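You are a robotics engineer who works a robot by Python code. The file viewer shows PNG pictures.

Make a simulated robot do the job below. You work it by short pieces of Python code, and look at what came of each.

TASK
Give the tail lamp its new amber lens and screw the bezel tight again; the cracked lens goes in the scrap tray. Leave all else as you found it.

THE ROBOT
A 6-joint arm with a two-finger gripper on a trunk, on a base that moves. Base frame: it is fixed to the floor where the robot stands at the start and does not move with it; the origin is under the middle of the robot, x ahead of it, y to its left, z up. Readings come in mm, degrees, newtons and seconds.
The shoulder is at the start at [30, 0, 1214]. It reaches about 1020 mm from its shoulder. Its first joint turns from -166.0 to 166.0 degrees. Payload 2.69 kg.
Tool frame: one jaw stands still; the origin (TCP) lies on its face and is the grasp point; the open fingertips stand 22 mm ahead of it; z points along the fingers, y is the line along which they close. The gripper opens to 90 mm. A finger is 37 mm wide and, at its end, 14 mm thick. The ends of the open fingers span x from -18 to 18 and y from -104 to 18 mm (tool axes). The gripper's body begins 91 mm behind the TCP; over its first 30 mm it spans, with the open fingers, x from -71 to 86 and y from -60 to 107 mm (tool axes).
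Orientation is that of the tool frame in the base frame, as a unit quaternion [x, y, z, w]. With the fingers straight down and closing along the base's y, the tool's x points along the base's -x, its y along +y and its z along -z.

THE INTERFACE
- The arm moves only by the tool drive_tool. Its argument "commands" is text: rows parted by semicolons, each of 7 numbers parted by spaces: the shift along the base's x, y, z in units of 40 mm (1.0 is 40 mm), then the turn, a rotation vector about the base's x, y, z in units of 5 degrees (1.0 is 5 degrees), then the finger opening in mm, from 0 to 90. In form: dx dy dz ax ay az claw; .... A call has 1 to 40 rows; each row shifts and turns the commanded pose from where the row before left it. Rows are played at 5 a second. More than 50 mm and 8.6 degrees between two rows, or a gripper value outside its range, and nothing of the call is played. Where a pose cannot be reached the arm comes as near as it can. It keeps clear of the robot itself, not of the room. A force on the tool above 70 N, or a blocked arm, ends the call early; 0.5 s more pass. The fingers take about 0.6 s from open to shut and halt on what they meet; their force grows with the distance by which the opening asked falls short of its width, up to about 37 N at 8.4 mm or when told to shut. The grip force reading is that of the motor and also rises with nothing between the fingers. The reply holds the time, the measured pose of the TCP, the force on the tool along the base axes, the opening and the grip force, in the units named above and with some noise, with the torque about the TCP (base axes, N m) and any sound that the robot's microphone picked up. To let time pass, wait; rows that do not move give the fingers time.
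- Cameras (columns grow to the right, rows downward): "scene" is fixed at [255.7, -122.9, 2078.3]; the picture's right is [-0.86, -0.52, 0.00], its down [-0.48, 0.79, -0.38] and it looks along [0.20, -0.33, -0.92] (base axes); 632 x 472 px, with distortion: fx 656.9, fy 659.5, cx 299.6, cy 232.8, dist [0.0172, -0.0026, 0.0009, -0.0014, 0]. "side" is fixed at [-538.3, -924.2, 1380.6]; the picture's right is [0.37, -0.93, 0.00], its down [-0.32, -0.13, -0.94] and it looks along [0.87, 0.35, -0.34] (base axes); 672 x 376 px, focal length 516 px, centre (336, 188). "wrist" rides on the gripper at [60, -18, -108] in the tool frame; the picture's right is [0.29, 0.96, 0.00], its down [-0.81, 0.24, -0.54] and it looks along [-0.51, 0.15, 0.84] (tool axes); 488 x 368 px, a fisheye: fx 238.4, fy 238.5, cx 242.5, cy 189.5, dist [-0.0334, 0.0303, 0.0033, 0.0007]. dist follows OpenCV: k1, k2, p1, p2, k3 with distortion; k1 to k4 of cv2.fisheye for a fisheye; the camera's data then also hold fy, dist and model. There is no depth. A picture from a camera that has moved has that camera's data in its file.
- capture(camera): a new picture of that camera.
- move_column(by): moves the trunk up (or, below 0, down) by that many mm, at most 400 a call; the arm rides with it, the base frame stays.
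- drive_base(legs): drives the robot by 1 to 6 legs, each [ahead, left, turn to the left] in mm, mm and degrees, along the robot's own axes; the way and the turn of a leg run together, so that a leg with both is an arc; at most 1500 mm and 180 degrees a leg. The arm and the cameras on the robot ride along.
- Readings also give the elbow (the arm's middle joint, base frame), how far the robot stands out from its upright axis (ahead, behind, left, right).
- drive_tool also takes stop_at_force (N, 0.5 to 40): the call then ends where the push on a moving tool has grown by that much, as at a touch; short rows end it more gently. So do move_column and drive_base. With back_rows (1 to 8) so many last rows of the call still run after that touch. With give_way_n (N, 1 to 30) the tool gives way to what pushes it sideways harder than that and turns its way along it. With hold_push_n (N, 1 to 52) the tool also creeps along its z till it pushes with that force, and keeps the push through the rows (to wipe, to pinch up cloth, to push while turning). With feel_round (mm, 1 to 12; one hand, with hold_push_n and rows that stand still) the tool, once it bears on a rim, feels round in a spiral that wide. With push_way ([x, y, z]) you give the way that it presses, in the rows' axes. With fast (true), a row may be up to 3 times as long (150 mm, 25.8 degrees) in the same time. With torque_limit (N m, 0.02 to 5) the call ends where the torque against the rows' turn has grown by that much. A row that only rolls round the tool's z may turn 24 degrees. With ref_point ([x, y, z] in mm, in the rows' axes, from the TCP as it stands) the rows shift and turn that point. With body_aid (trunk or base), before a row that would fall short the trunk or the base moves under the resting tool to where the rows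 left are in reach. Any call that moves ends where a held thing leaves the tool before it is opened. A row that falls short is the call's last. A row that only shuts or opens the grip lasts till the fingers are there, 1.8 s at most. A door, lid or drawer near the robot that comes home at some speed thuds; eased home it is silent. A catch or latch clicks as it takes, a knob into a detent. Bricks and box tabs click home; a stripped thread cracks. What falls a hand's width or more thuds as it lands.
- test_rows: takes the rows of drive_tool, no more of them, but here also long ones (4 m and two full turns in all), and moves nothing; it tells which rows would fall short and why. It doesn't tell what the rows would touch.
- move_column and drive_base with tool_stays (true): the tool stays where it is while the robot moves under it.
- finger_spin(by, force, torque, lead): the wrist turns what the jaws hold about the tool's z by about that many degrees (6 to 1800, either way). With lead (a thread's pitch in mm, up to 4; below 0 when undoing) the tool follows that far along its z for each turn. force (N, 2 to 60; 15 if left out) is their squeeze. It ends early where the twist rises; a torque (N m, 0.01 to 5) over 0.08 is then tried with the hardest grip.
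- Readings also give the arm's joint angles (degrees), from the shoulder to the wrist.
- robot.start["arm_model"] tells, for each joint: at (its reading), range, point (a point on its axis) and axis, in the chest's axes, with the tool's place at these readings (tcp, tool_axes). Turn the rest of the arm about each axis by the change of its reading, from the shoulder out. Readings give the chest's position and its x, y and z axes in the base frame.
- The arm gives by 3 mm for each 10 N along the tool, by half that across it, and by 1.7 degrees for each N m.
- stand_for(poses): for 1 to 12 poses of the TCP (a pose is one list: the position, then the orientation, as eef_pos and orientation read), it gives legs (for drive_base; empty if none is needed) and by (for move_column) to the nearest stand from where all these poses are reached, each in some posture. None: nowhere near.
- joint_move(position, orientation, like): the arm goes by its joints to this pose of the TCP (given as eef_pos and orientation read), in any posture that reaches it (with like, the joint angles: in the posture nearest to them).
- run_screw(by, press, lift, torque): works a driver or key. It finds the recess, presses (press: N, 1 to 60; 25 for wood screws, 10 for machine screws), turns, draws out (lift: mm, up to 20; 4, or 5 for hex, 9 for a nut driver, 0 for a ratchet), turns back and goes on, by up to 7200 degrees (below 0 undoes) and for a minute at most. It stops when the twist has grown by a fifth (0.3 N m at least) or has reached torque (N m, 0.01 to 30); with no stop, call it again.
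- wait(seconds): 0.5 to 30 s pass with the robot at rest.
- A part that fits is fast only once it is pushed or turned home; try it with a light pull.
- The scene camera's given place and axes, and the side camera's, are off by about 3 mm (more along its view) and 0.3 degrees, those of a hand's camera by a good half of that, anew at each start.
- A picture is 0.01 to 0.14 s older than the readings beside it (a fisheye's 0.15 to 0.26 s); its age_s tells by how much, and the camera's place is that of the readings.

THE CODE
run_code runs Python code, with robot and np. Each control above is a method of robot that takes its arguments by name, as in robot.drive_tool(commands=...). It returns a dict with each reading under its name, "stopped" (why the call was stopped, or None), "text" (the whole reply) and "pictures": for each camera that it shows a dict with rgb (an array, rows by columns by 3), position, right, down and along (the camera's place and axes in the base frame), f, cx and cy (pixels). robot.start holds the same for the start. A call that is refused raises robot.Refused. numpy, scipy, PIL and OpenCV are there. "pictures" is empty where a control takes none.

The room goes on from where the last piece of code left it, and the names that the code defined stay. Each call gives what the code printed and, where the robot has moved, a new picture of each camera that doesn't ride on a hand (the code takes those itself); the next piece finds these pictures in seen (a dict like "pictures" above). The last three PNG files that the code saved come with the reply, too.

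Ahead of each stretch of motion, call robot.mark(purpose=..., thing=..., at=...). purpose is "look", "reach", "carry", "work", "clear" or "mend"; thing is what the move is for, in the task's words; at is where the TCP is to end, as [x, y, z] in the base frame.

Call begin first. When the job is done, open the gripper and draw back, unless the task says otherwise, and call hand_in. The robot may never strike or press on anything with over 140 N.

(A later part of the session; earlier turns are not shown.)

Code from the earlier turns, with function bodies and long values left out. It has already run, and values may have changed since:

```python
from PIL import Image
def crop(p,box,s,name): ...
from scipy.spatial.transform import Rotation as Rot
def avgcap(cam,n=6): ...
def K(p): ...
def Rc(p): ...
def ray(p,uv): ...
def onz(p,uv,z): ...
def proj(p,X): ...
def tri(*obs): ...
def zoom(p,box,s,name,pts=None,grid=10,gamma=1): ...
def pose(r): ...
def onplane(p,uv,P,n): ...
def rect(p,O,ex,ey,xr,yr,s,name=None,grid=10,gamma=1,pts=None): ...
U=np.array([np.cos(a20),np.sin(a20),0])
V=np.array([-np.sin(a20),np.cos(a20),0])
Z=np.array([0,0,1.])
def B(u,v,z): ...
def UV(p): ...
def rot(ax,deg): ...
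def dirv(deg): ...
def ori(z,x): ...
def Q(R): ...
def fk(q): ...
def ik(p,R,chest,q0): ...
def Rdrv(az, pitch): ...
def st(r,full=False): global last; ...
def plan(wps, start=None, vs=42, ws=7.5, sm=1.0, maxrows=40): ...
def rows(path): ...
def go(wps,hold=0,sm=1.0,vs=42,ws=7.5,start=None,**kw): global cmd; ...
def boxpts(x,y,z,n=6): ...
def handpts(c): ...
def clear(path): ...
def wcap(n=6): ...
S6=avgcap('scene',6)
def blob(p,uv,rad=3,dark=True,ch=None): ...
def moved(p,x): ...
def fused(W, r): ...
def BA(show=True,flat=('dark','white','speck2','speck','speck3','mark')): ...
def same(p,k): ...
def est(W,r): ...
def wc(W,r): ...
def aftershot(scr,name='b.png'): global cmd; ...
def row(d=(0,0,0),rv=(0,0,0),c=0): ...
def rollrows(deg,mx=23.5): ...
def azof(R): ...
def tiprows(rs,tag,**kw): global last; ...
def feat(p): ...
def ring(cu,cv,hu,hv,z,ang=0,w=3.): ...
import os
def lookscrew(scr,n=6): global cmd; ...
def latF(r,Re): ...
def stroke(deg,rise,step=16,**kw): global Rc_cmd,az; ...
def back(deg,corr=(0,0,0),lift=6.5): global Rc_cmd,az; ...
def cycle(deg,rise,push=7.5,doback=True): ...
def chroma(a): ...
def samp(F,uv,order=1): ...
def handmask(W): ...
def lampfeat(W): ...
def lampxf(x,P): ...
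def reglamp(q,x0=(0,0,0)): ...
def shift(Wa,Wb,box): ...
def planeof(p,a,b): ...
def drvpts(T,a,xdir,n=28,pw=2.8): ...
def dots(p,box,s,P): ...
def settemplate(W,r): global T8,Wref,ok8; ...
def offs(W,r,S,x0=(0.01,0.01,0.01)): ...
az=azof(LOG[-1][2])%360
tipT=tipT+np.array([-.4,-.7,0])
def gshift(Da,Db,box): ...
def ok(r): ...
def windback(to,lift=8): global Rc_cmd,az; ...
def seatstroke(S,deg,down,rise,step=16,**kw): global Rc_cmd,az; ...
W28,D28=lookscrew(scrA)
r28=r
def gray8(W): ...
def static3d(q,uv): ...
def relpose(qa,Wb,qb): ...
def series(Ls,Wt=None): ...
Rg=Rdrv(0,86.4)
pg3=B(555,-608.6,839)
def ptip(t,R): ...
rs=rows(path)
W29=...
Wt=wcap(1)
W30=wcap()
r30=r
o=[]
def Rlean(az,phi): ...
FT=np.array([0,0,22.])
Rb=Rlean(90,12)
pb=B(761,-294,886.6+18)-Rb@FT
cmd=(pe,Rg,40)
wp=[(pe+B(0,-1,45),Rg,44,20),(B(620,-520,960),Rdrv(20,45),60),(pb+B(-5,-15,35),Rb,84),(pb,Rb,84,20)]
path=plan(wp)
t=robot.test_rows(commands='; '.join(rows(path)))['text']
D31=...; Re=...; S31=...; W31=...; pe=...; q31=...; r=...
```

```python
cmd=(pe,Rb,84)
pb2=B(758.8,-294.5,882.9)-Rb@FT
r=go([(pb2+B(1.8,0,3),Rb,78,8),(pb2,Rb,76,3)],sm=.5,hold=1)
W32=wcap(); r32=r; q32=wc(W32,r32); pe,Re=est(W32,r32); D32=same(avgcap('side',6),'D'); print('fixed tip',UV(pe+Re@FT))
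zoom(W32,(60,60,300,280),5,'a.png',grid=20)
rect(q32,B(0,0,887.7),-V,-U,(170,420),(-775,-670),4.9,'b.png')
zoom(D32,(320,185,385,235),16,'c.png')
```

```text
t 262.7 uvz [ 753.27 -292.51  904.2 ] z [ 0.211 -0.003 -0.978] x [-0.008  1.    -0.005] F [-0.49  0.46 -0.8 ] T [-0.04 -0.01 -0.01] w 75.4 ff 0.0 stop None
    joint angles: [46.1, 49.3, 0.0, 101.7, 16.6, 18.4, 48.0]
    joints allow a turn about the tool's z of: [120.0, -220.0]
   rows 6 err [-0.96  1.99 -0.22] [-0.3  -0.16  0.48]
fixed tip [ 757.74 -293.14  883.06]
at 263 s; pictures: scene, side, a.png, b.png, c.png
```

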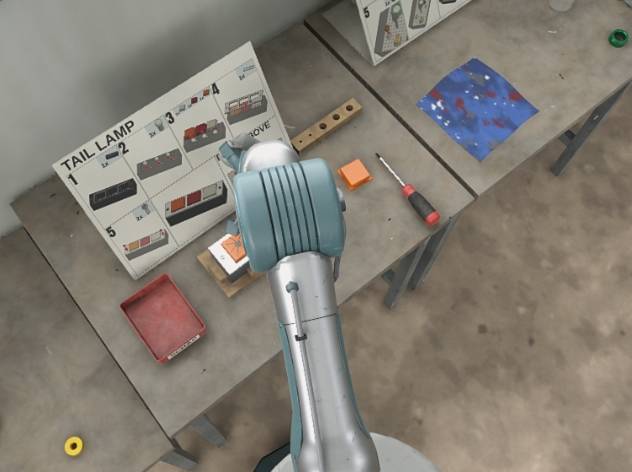

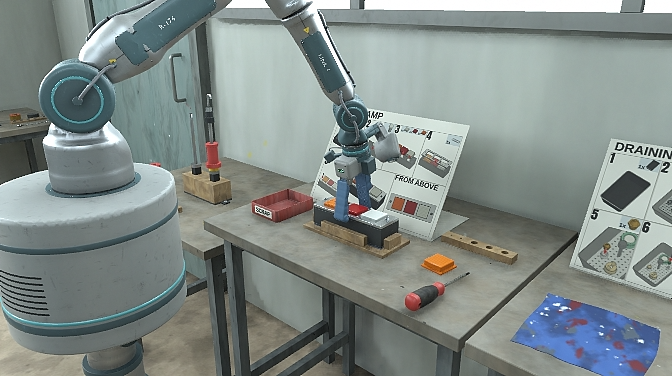

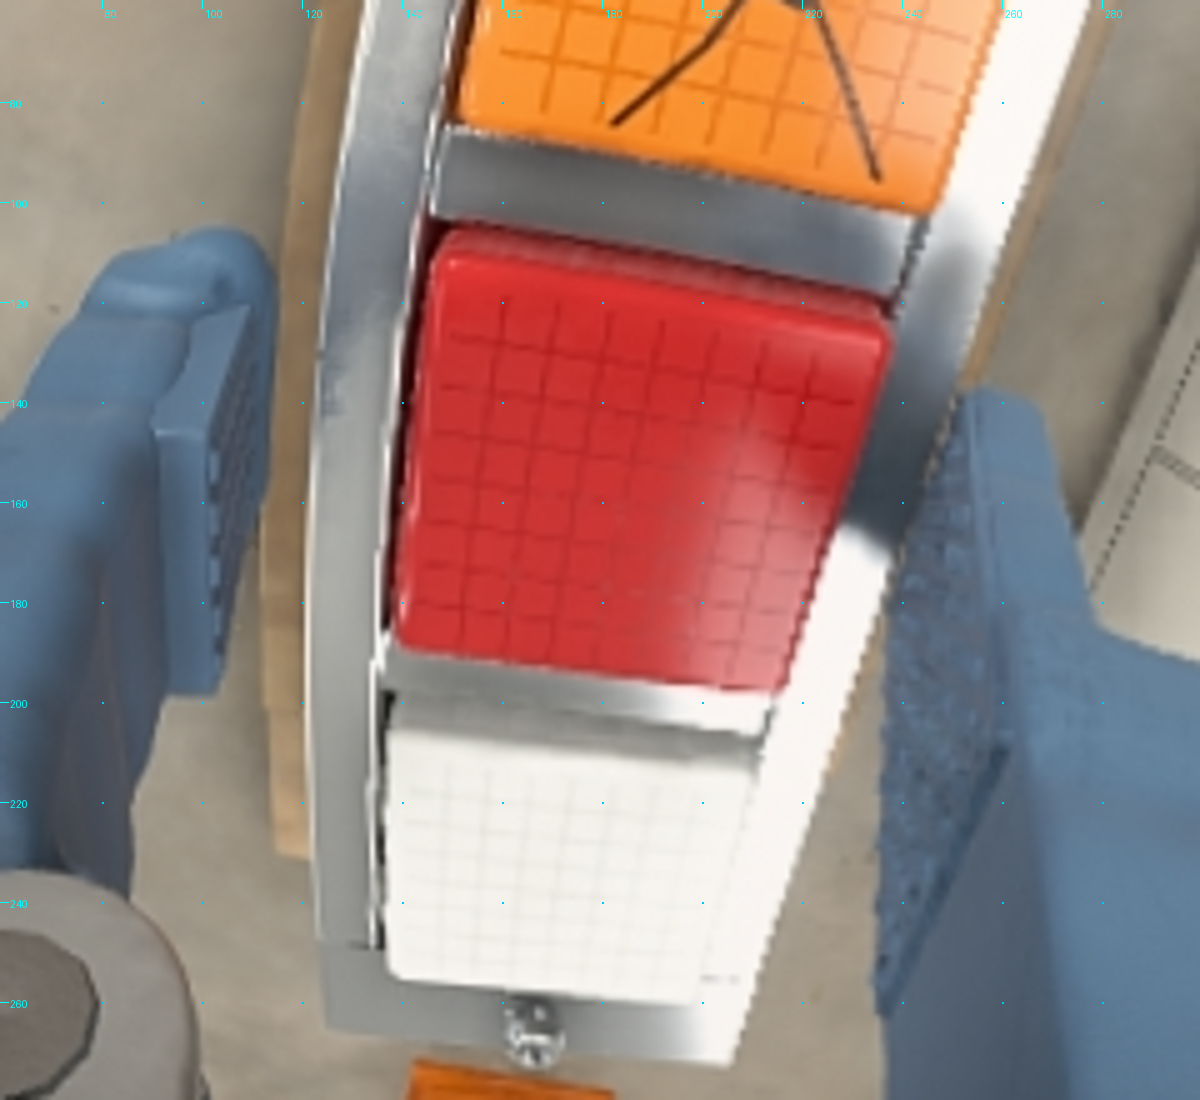

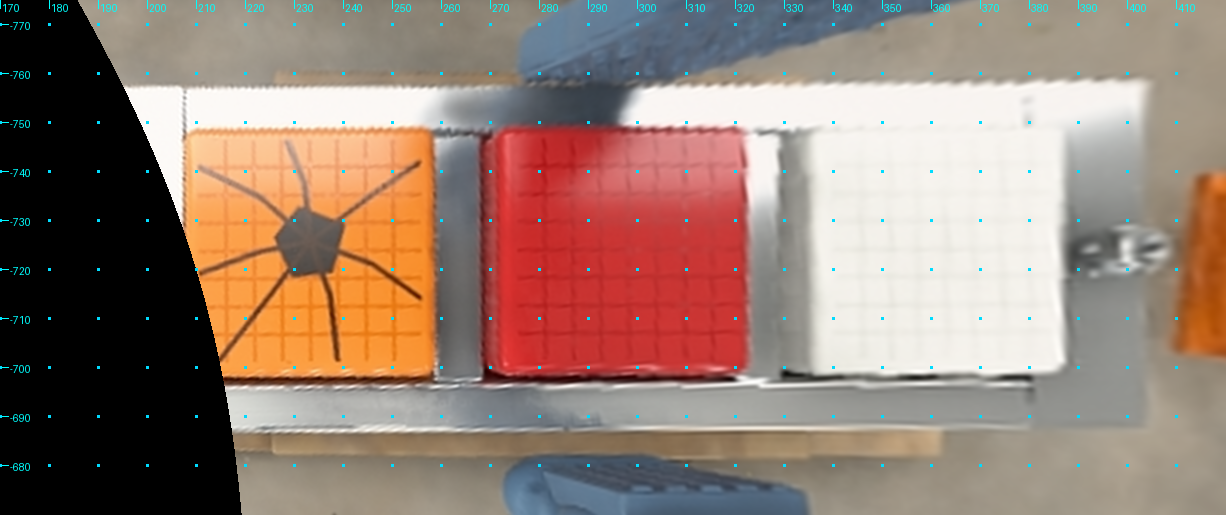

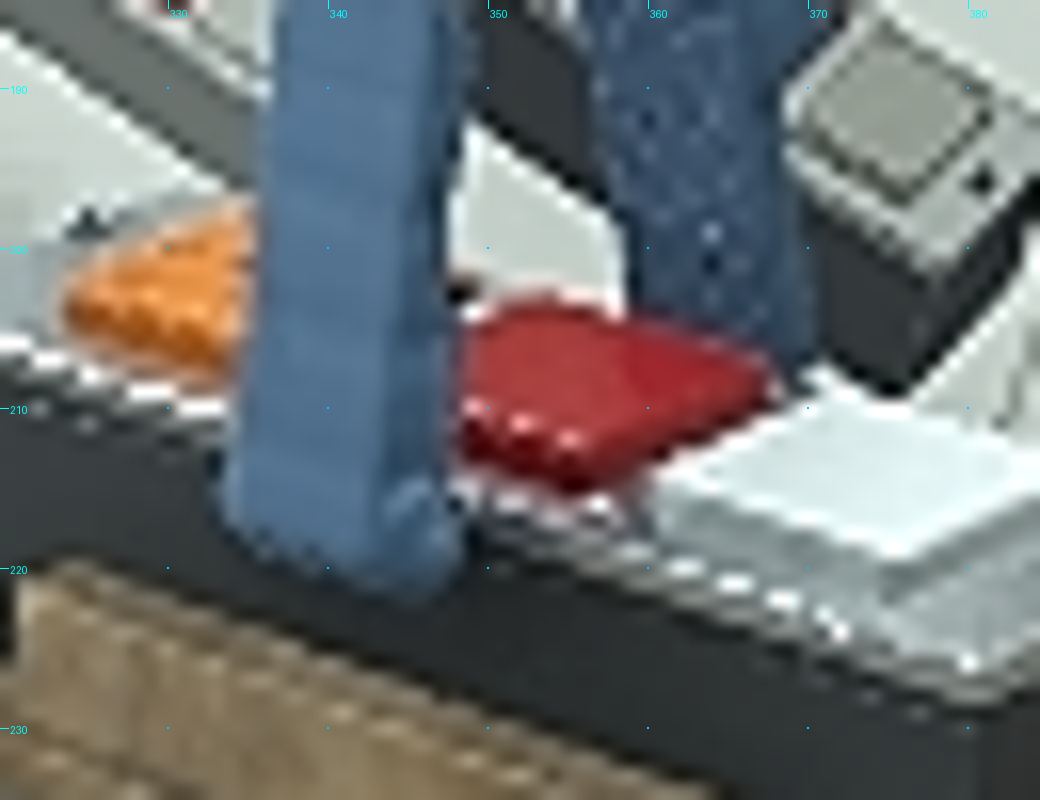

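```python
print('nose',UV(onplane(D32,(345.7,218.3),B(0,-309,0),V)),'low',UV(onplane(D32,(345.3,222),B(0,-306,0),V)))
r=st(robot.drive_tool(commands='; '.join([row(c=72),row(c=69),row(c=65.5),row(c=65.5),row(c=65.5)])))
W33=wcap(); r33=r; q33=wc(W33,r33); pe,Re=est(W33,r33); D33=same(avgcap('side',6),'D'); print('fixed tip',UV(pe+Re@FT)); cmd=(pe,Rb,65.5)
zoom(W33,(60,60,300,280),5,'a.png',grid=20)
zoom(D33,(320,185,385,235),16,'c.png')
```

```text
nose [ 672.71 -309.    884.65] low [ 674.78 -306.    873.39]
t 264.1 uvz [ 753.03 -294.19  904.9 ] z [ 0.205 -0.001 -0.979] x [-0.01   1.    -0.004] F [ 1.38 -0.88  2.8 ] T [-0.01  0.19  0.05] w 68.5 ff 13.0 stop None
    mean force: [-0.34, -0.24, 0.82]
    joint angles: [46.1, 49.4, 0.0, 101.3, 15.4, 19.2, 49.0]
    joints allow a turn about the tool's z of: [120.0, -220.0]
fixed tip [ 757.23 -294.12  882.76]
at 264 s; pictures: scene, side, a.png, c.png
```

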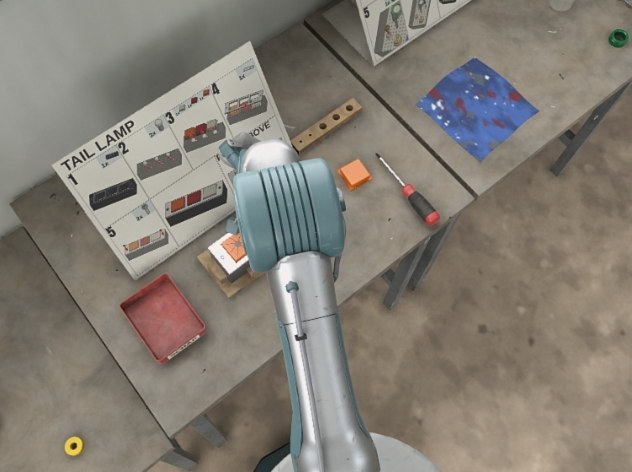

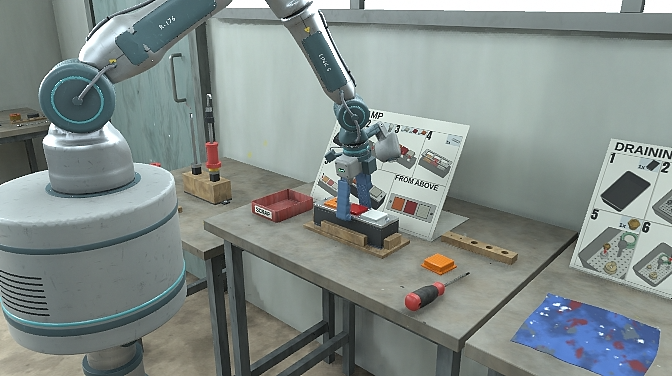

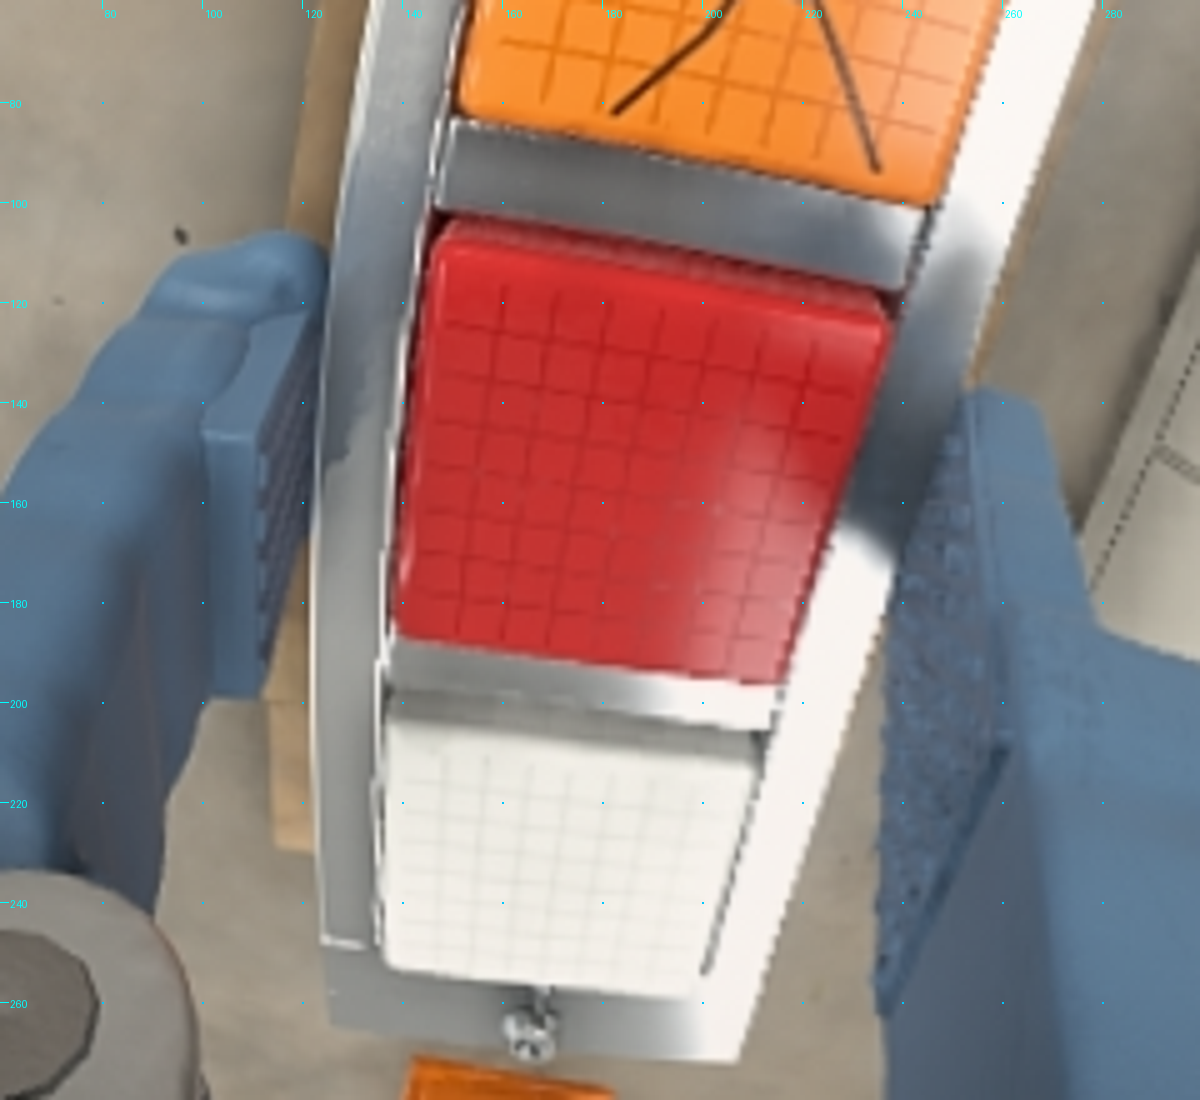

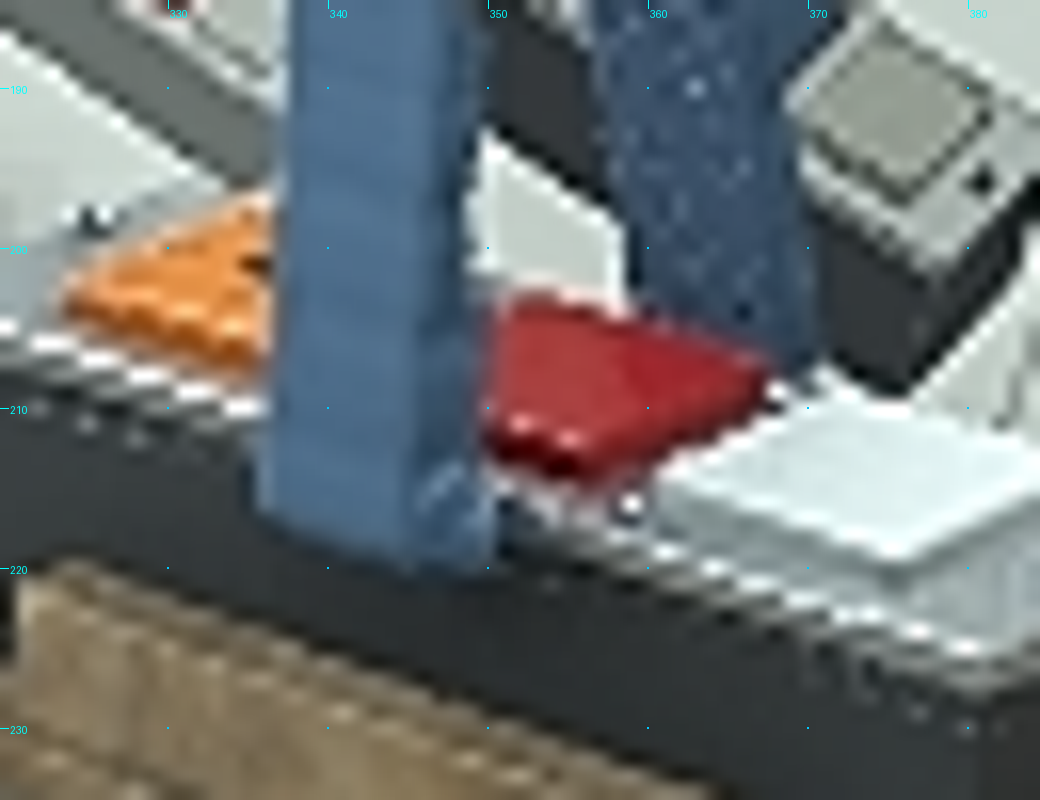

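```python
bez_p,bez_R=pe.copy(),Re.copy()
robot.mark(purpose='carry',thing='bezel',at=list(pe+Z*40))
r=go([(pe+Z*9,None,65.5,2)],sm=0,hold=2,stop_at_force=4)
W34=wcap(); r34=r; q34=wc(W34,r34); pe,Re=est(W34,r34); D34=same(avgcap('side',6),'D'); print('fixed tip',UV(pe+Re@FT))
zoom(W34,(60,60,300,280),5,'a.png',grid=20)
zoom(D34,(300,180,410,250),12,'c.png')
```

```text
t 265.7 uvz [ 752.8  -293.85  913.8 ] z [ 0.206 -0.    -0.979] x [-0.006  1.    -0.002] F [-0.68  0.39 -0.9 ] T [ 0.14 -0.03 -0.06] w 68.5 ff 13.2 stop None
    mean force: [-0.19, 0.9, -2.0]
    joint angles: [46.2, 48.4, 0.0, 101.6, 16.0, 19.9, 48.7]
    joints allow a turn about the tool's z of: [120.0, -220.0]
   rows 7 err [0.05 0.25 0.5 ] [-0.08  0.12  0.34]
fixed tip [ 758.45 -294.17  892.7 ]
at 266 s; pictures: scene, side, a.png, c.png
```

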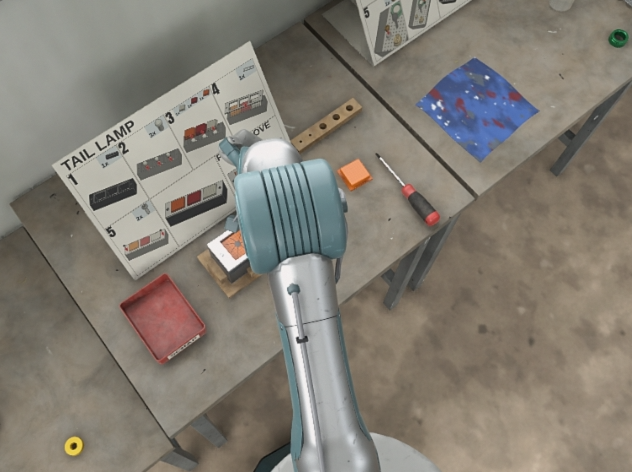

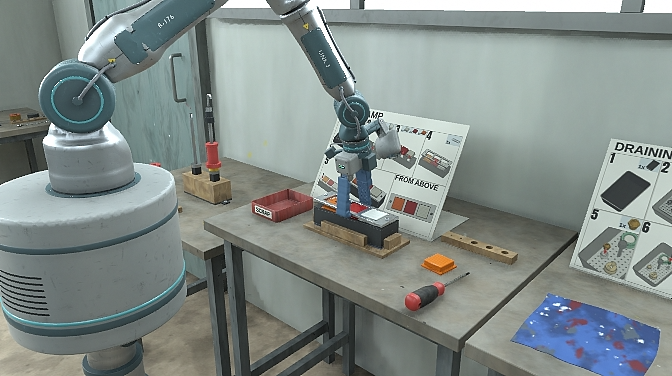

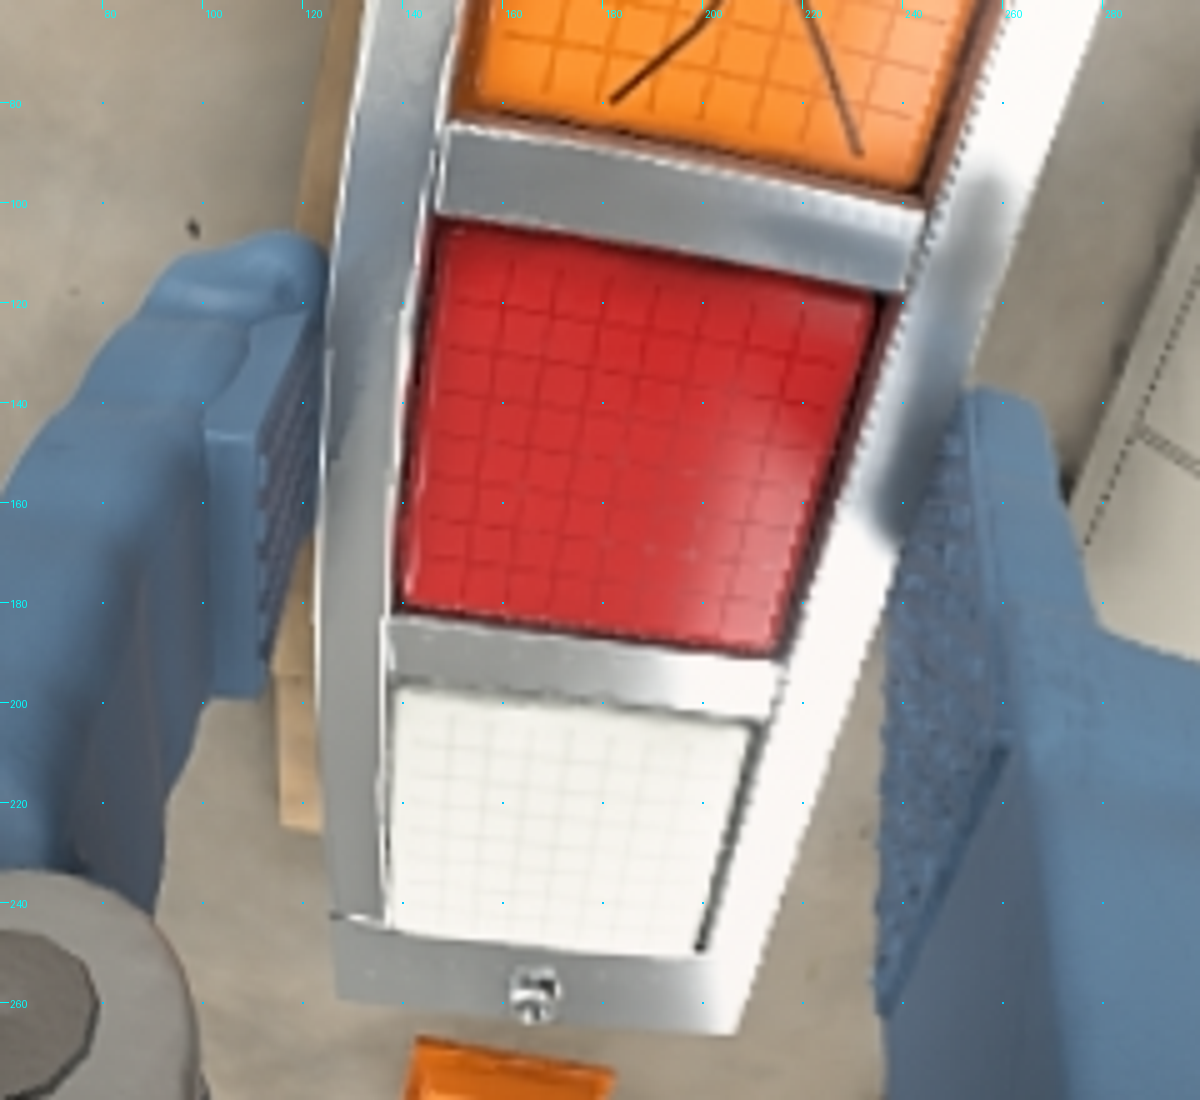

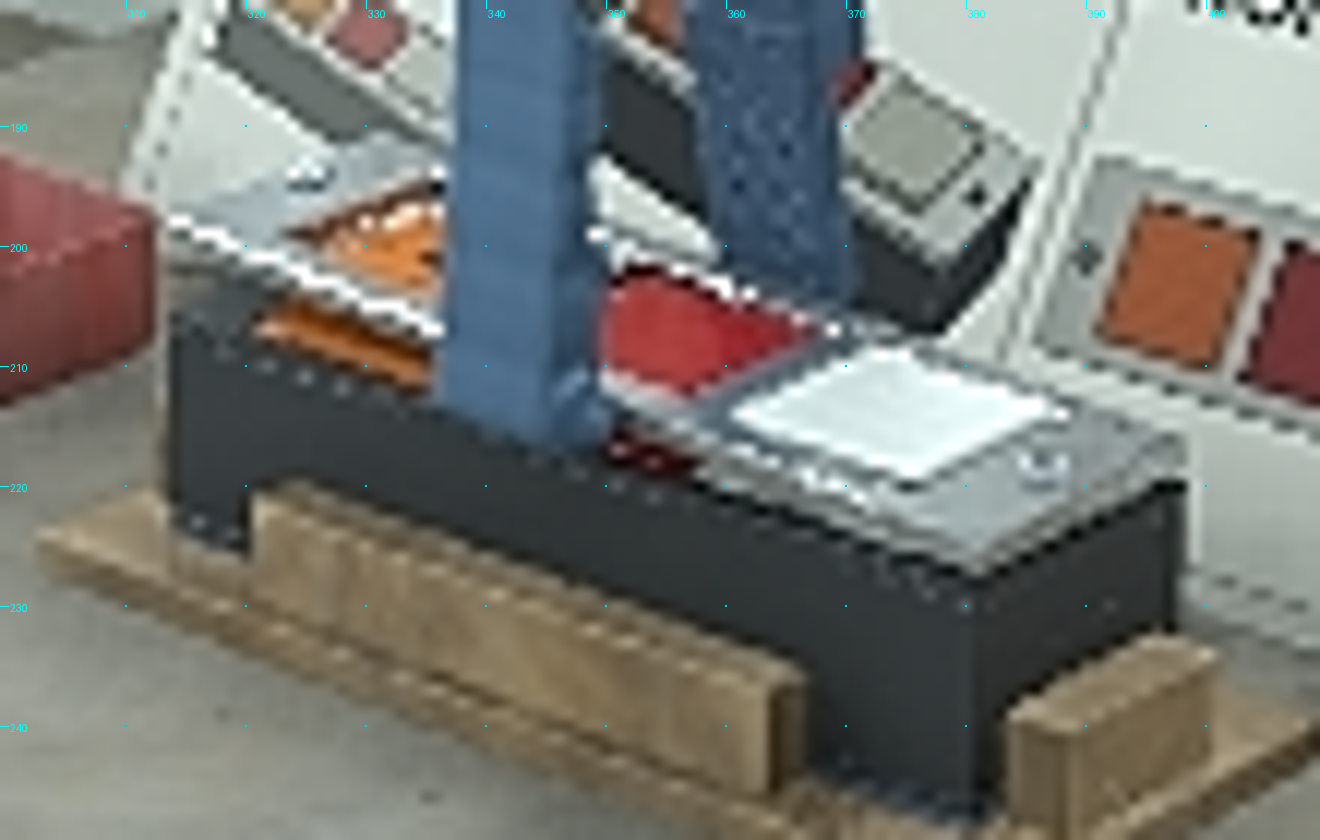

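```python
o=[]
for W,c in ((W31,(162,245)),(W32,(166,265)),(W33,(166,264)),(W34,(166,258))):
    zoom(W,(c[0]-14,c[1]-16,c[0]+14,c[1]+14),13,'t.png',grid=5); o.append(np.array(Image.open('t.png')))
o2=[]
for D in (D31,D32,D33,D34):
    zoom(D,(374,208,402,252),13,'t.png',grid=5); o2.append(np.array(Image.open('t.png')))
Image.fromarray(np.vstack([np.hstack(o),np.hstack(o2)])).save('a.png')
o2=[]
for D in (D31,D32,D33,D34):
    zoom(D,(308,188,336,228),13,'t.png',grid=5); o2.append(np.array(Image.open('t.png')))
os.remove('t.png'); Image.fromarray(np.hstack(o2)).save('b.png')
```

```text
at 266 s; pictures: a.png, b.png
```

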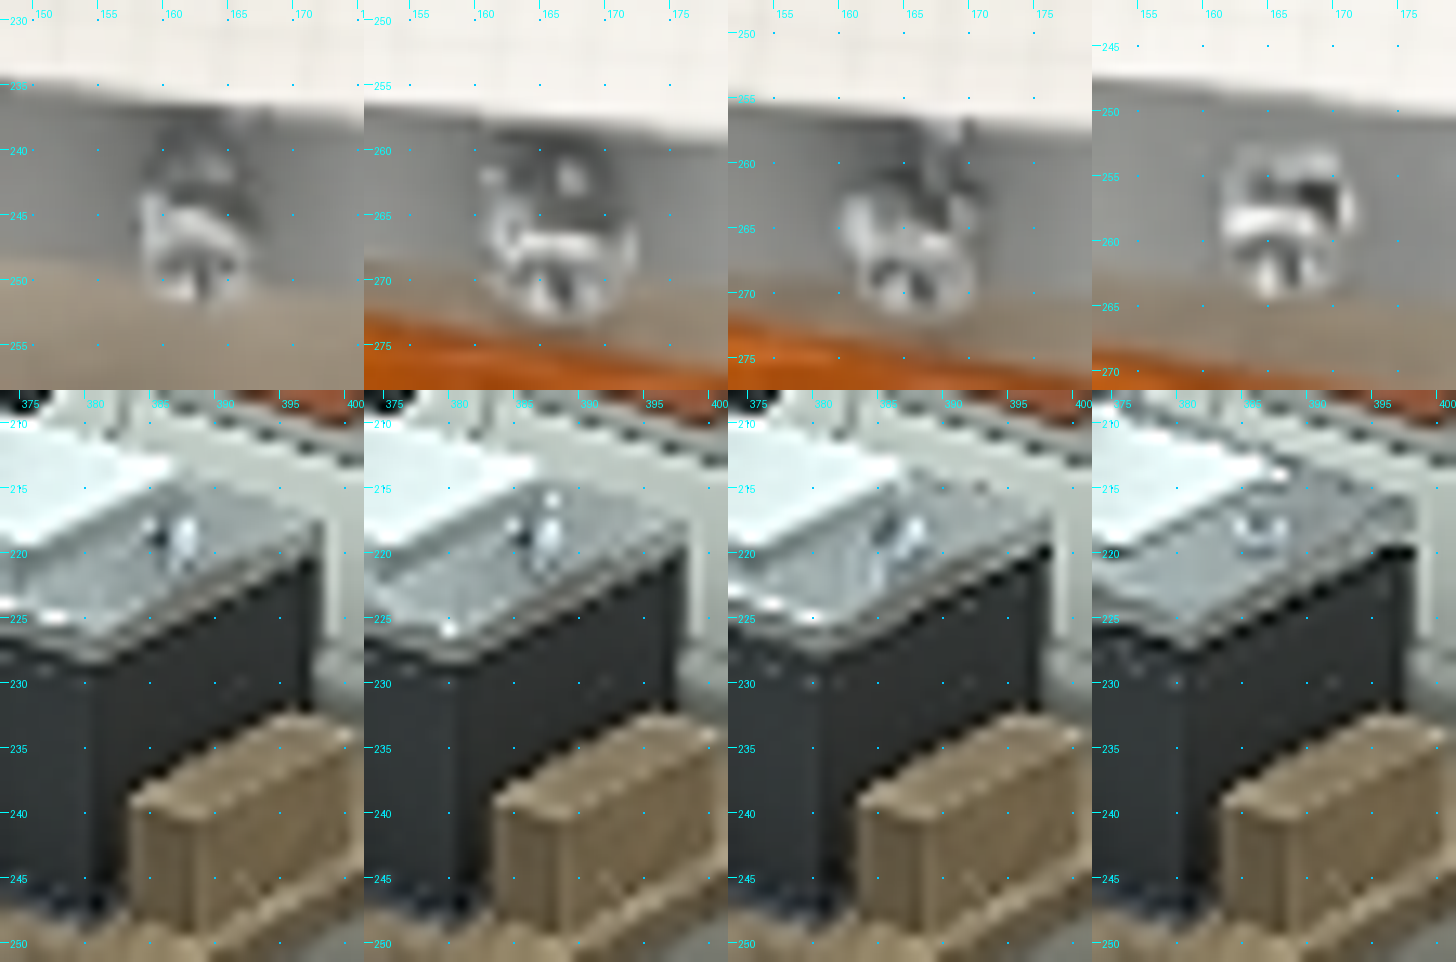

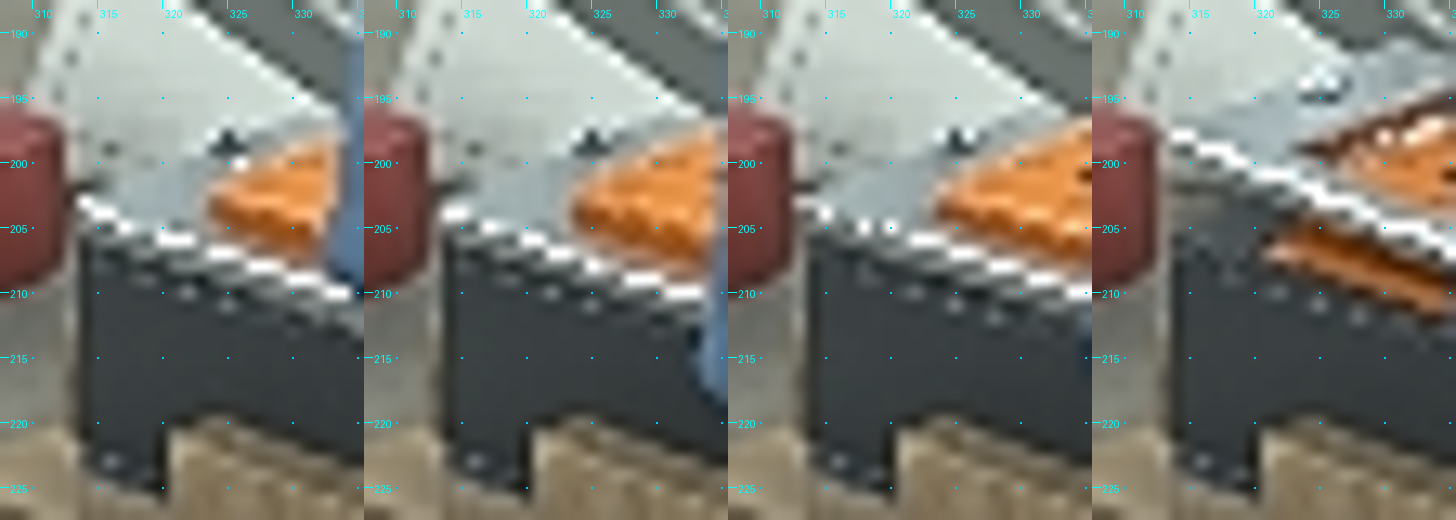

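```python
qq,n,e=relpose(q33,W34,q34); tc=Rc(q33).T@(bez_p+bez_R@np.array([0,-35,12])-q33['position'])
dd=(qq['position']+Rc(qq)@tc)-(bez_p+bez_R@np.array([0,-35,12])); drv=np.degrees(Rot.from_matrix(Rc(qq)@Rc(q33).T).as_rotvec()); print(UV(dd),UV(drv),n,e)
robot.mark(purpose='mend',thing='bezel',at=list(bez_p))
tgt=cmd[0]-dd-Z*1.0
r=go([(tgt,None,65.5,2)],sm=0,hold=1,stop_at_force=7)
W35=wcap(); r35=r; D35=same(avgcap('side',6),'D'); pe,Re=est(W35,r35); print('fixed tip',UV(pe+Re@FT))
zoom(W35,(60,60,300,280),5,'a.png',grid=20)
zoom(D35,(300,180,410,250),12,'c.png')
```

```text
[0.28 0.02 8.64] [ 0.35 -0.15 -0.12] 90 0.07095274193963519
t 267.1 uvz [ 752.55 -294.04  905.3 ] z [ 0.205 -0.011 -0.979] x [-0.009  1.    -0.014] F [ 0.27 -1.61  3.1 ] T [-0.18  0.11  0.06] w 68.5 ff 13.4 stop None
    joint angles: [46.0, 49.2, 0.0, 101.6, 15.0, 18.8, 49.4]
    joints allow a turn about the tool's z of: [120.0, -220.0]
   rows 6 err [0.08 0.06 1.63] [-0.77  0.17  0.53]
fixed tip [ 757.36 -294.59  884.08]
at 267 s; pictures: scene, side, a.png, c.png
```

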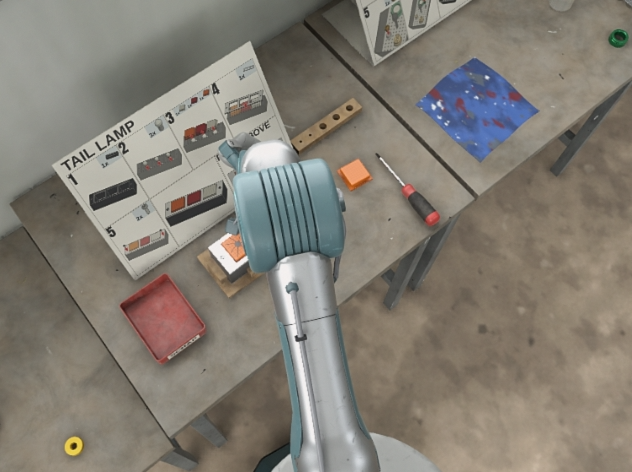

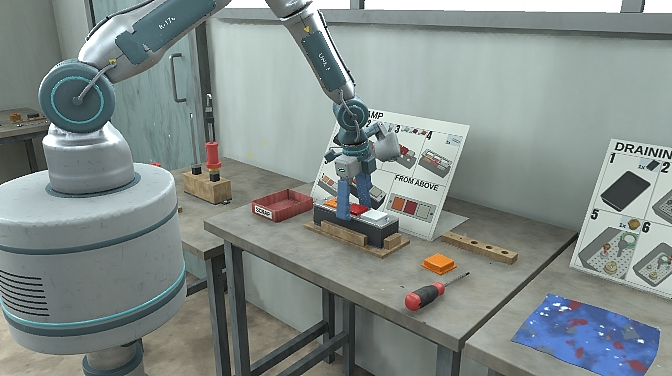

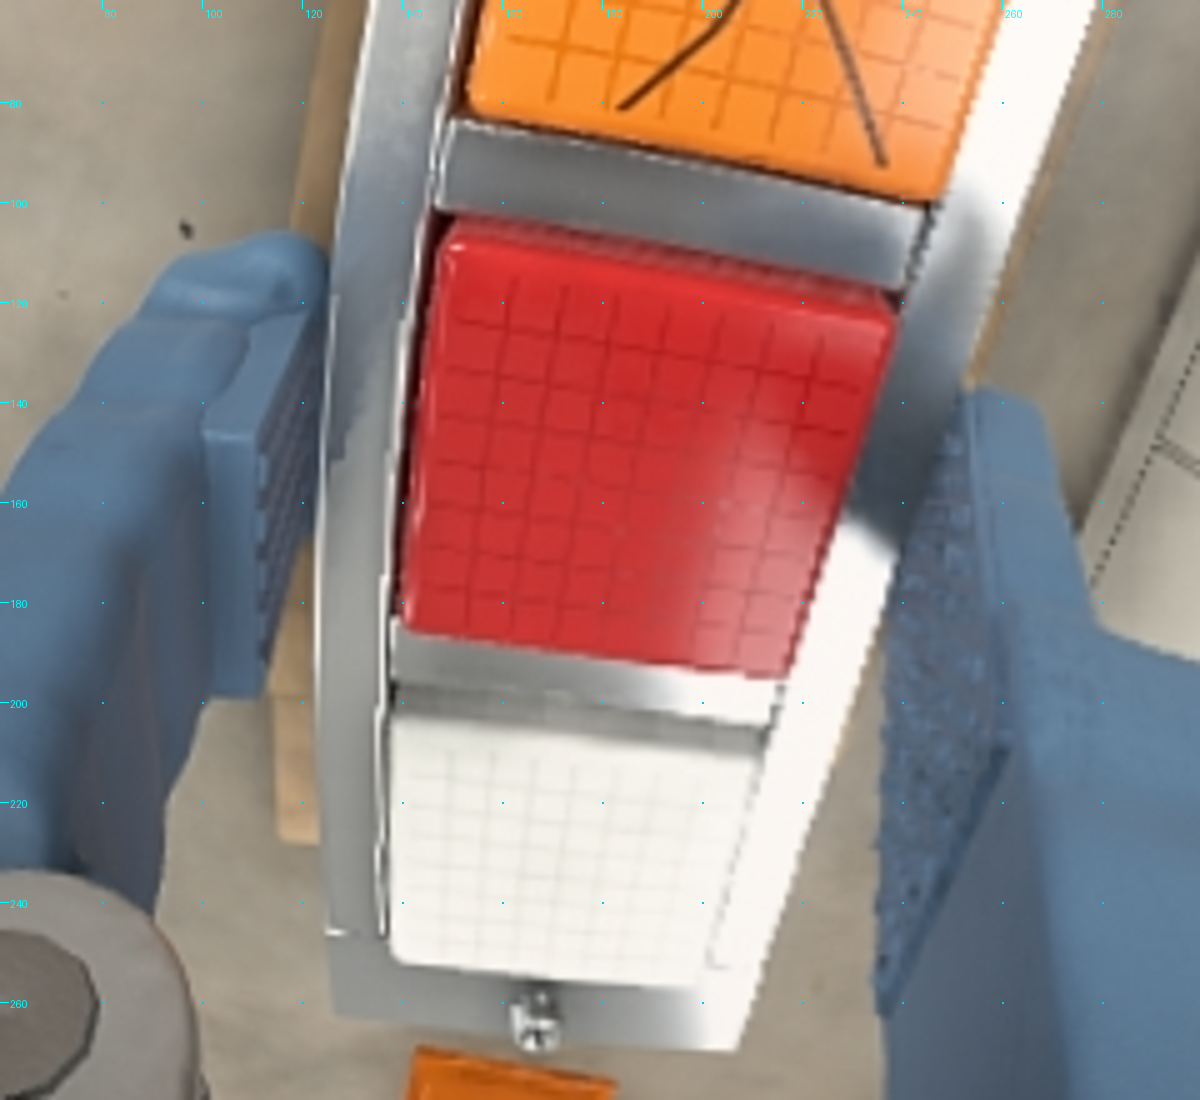

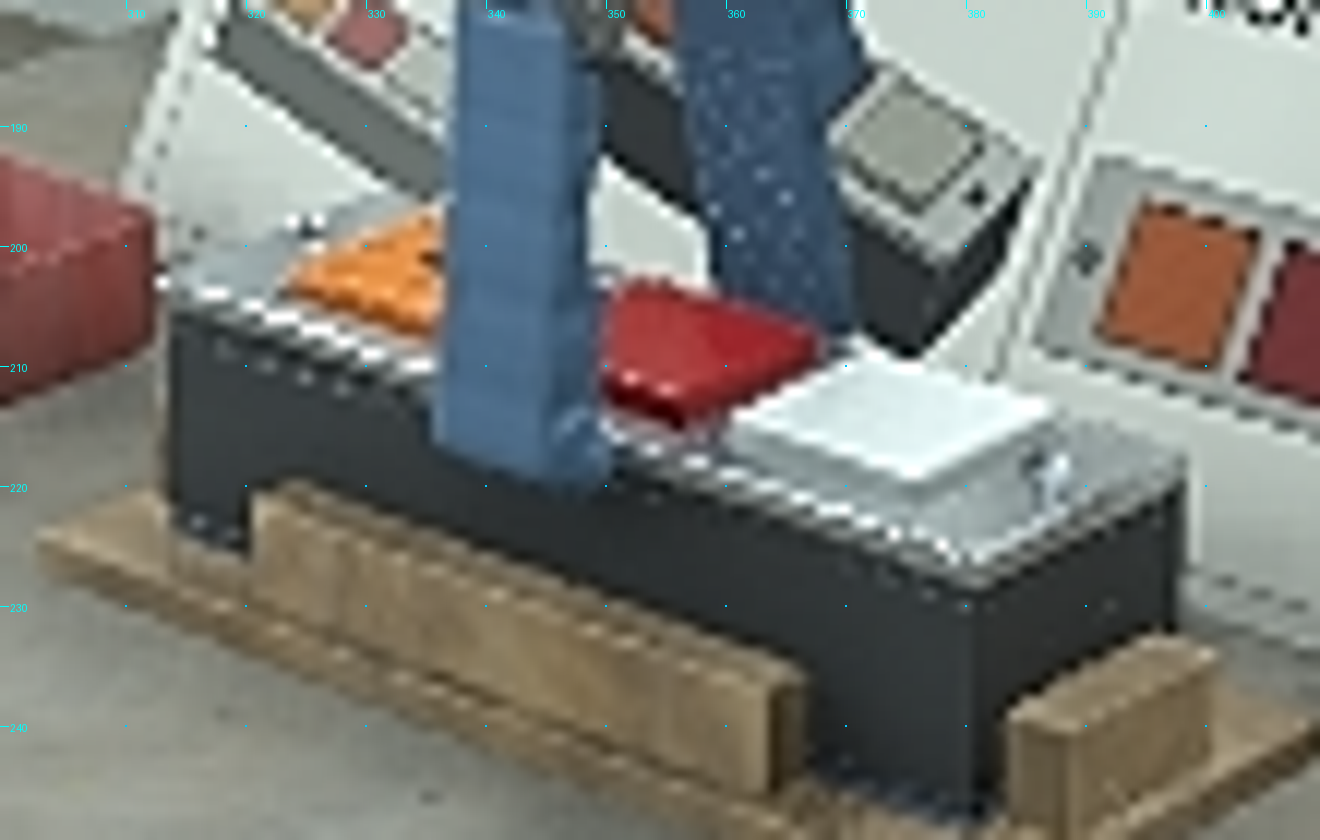

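```python
o=[]
for S in (same(S6,'S'),S31):
    rect(S,B(555,0,836),U*np.cos(.06)-Z*np.sin(.06),-V,(-50,200),(565,630),5,'t.png'); o.append(np.array(Image.open('t.png')))
rect(wc(W30,r30),B(555,0,837),U*np.cos(.06)-Z*np.sin(.06),-V,(-50,200),(565,630),5,'t.png'); o.append(np.array(Image.open('t.png')))
os.remove('t.png'); Image.fromarray(np.vstack(o)).save('a.png')
zoom(D31,(395,260,480,320),12,'b.png')
X,e=tri((q31,(161.5,297.8)),(D31,(470,272.6)),(S31,(376,153))); print(UV(X),e)
```

```text
[ 732.17 -609.65  824.6 ] [0.5, 1.6, 1.1]
at 267 s; pictures: a.png, b.png
```

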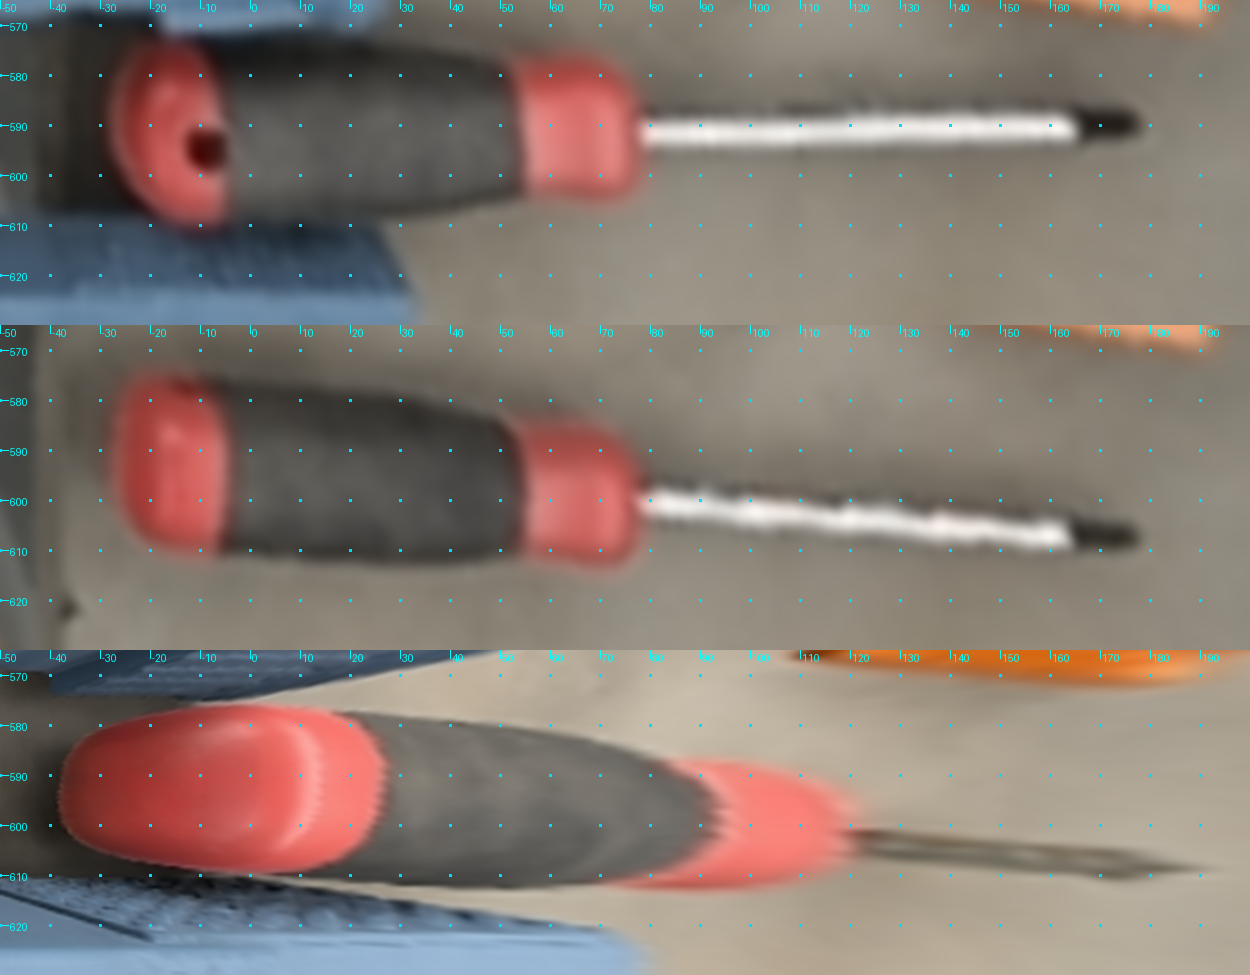

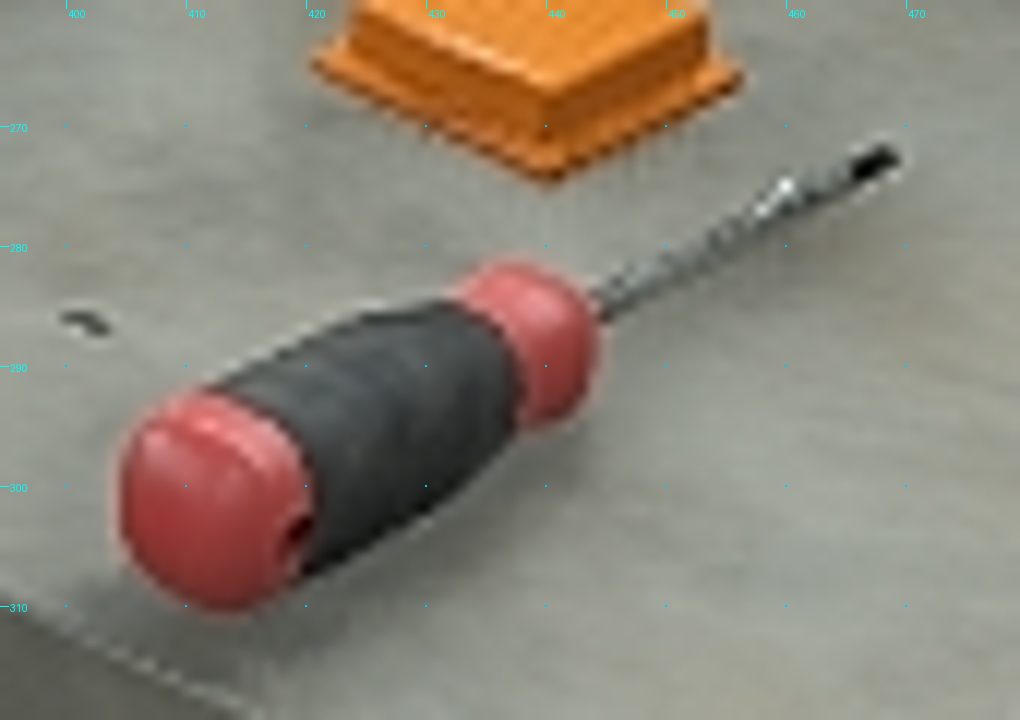

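```python
def fetch_driver(first,Ah,azd,half=16):
    global cmd
    Rg=Rdrv(azd,86.1); pg=np.array(Ah)+Rg[:,1]*half; pg[2]=839.2; y=Rg[:,1]
    wp=first+[(B(620,-520,965),Rdrv(20,45),60),(pg+Z*50+y*4,Rg,48),(pg+Z*9+y*4,Rg,48,20)]
    t=robot.test_rows(commands='; '.join(rows(plan(wp))))['text']; assert 'every row' in t,t
    robot.mark(purpose='reach',thing='screwdriver',at=list(pg))
    r=go(wp); assert not r['stopped']
    W=wcap(2); pe,Re=est(W,r); cmd=(pe,cmd[1],cmd[2]); assert np.linalg.norm(r['contact_force'])<4
    r=go([(pg,Rg,39,4)],sm=.5); assert r['contact_force'][2]<7
    r=go([(pg,Rg,0)],sm=0,hold=2); return r
robot.mark(purpose='clear',thing='bezel',at=list(cmd[0]+Z*45))
r=st(robot.drive_tool(commands='; '.join([row(c=70),row(U*1.2,c=75)]))); cmd=(cmd[0]+U*1.2,Rb,75)
r=fetch_driver([(cmd[0]+B(2,0,8),Rb,80,8),(cmd[0]+B(0,-10,50),Rb,80)],B(555,-594.3,837),-4.7)
W36=wcap(); r36=r; D36=same(avgcap('side',6),'D')
o=[]
for W in (W29,W36):
    zoom(W,(150,85,270,235),6,'t.png'); o.append(np.array(Image.open('t.png')))
Image.fromarray(np.hstack(o)).save('a.png')
o=[]
for W in (W29,W36):
    zoom(W,(216,92,246,122),20,'t.png',grid=5); o.append(np.array(Image.open('t.png')))
os.remove('t.png'); Image.fromarray(np.hstack(o)).save('b.png')
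zoom(D36,(300,180,410,250),12,'c.png')
print(shift(W29,W36,(200,108,244,136)),shift(W29,W36,(175,150,250,228)))
```

```text
t 268.1 uvz [ 753.84 -294.96  903.5 ] z [ 0.21  -0.    -0.978] x [-0.011  1.    -0.003] F [-0.27 -0.42 -0.2 ] T [-0.01 -0.03 -0.03] w 74.2 ff 0.1 stop None
    joint angles: [46.2, 49.5, 0.0, 101.4, 16.5, 18.8, 47.8]
    joints allow a turn about the tool's z of: [120.0, -220.0]
t 273.7 uvz [ 553.52 -614.12  849.  ] z [ 0.994 -0.083 -0.073] x [0.074 0.003 0.997] F [-0.8   0.45  0.4 ] T [-0.02 -0.02  0.05] w 49.6 ff 0.0 stop None
    joint angles: [98.6, 84.2, 0.0, 78.8, 104.2, 81.4, 15.8]
    joints allow a turn about the tool's z of: [150.0, -180.0]
   rows 23 err [0.16 0.11 0.8 ] [-0.48  0.35 -0.05]
t 274.7 uvz [ 554.15 -610.59  839.1 ] z [ 0.994 -0.083 -0.067] x [0.068 0.008 0.998] F [-0.79 -0.18 -0.5 ] T [0.01 0.01 0.03] w 40.4 ff 0.1 stop None
    joint angles: [98.3, 85.5, 0.0, 78.1, 104.6, 81.8, 15.0]
    joints allow a turn about the tool's z of: [150.0, -180.0]
   rows 4 err [ 0.47 -0.35 -0.1 ] [-0.76 -0.02 -0.04]
t 275.9 uvz [ 555.09 -611.1   838.5 ] z [ 0.994 -0.084 -0.066] x [0.067 0.003 0.998] F [1.15 1.8  1.7 ] T [ 0.14 -0.04  0.02] w 28.9 ff 37.1 stop None
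    mean force: [0.27, 1.13, 1.61]
    joint angles: [98.3, 85.6, 0.0, 78.0, 104.6, 81.8, 15.3]
    joints allow a turn about the tool's z of: [150.0, -180.0]
   rows 3 err [ 1.4  -0.86 -0.7 ] [-0.51 -0.07 -0.11]
[-2.87  0.72] [0.35 1.96]
at 276 s; pictures: scene, side, a.png, b.png, c.png
```

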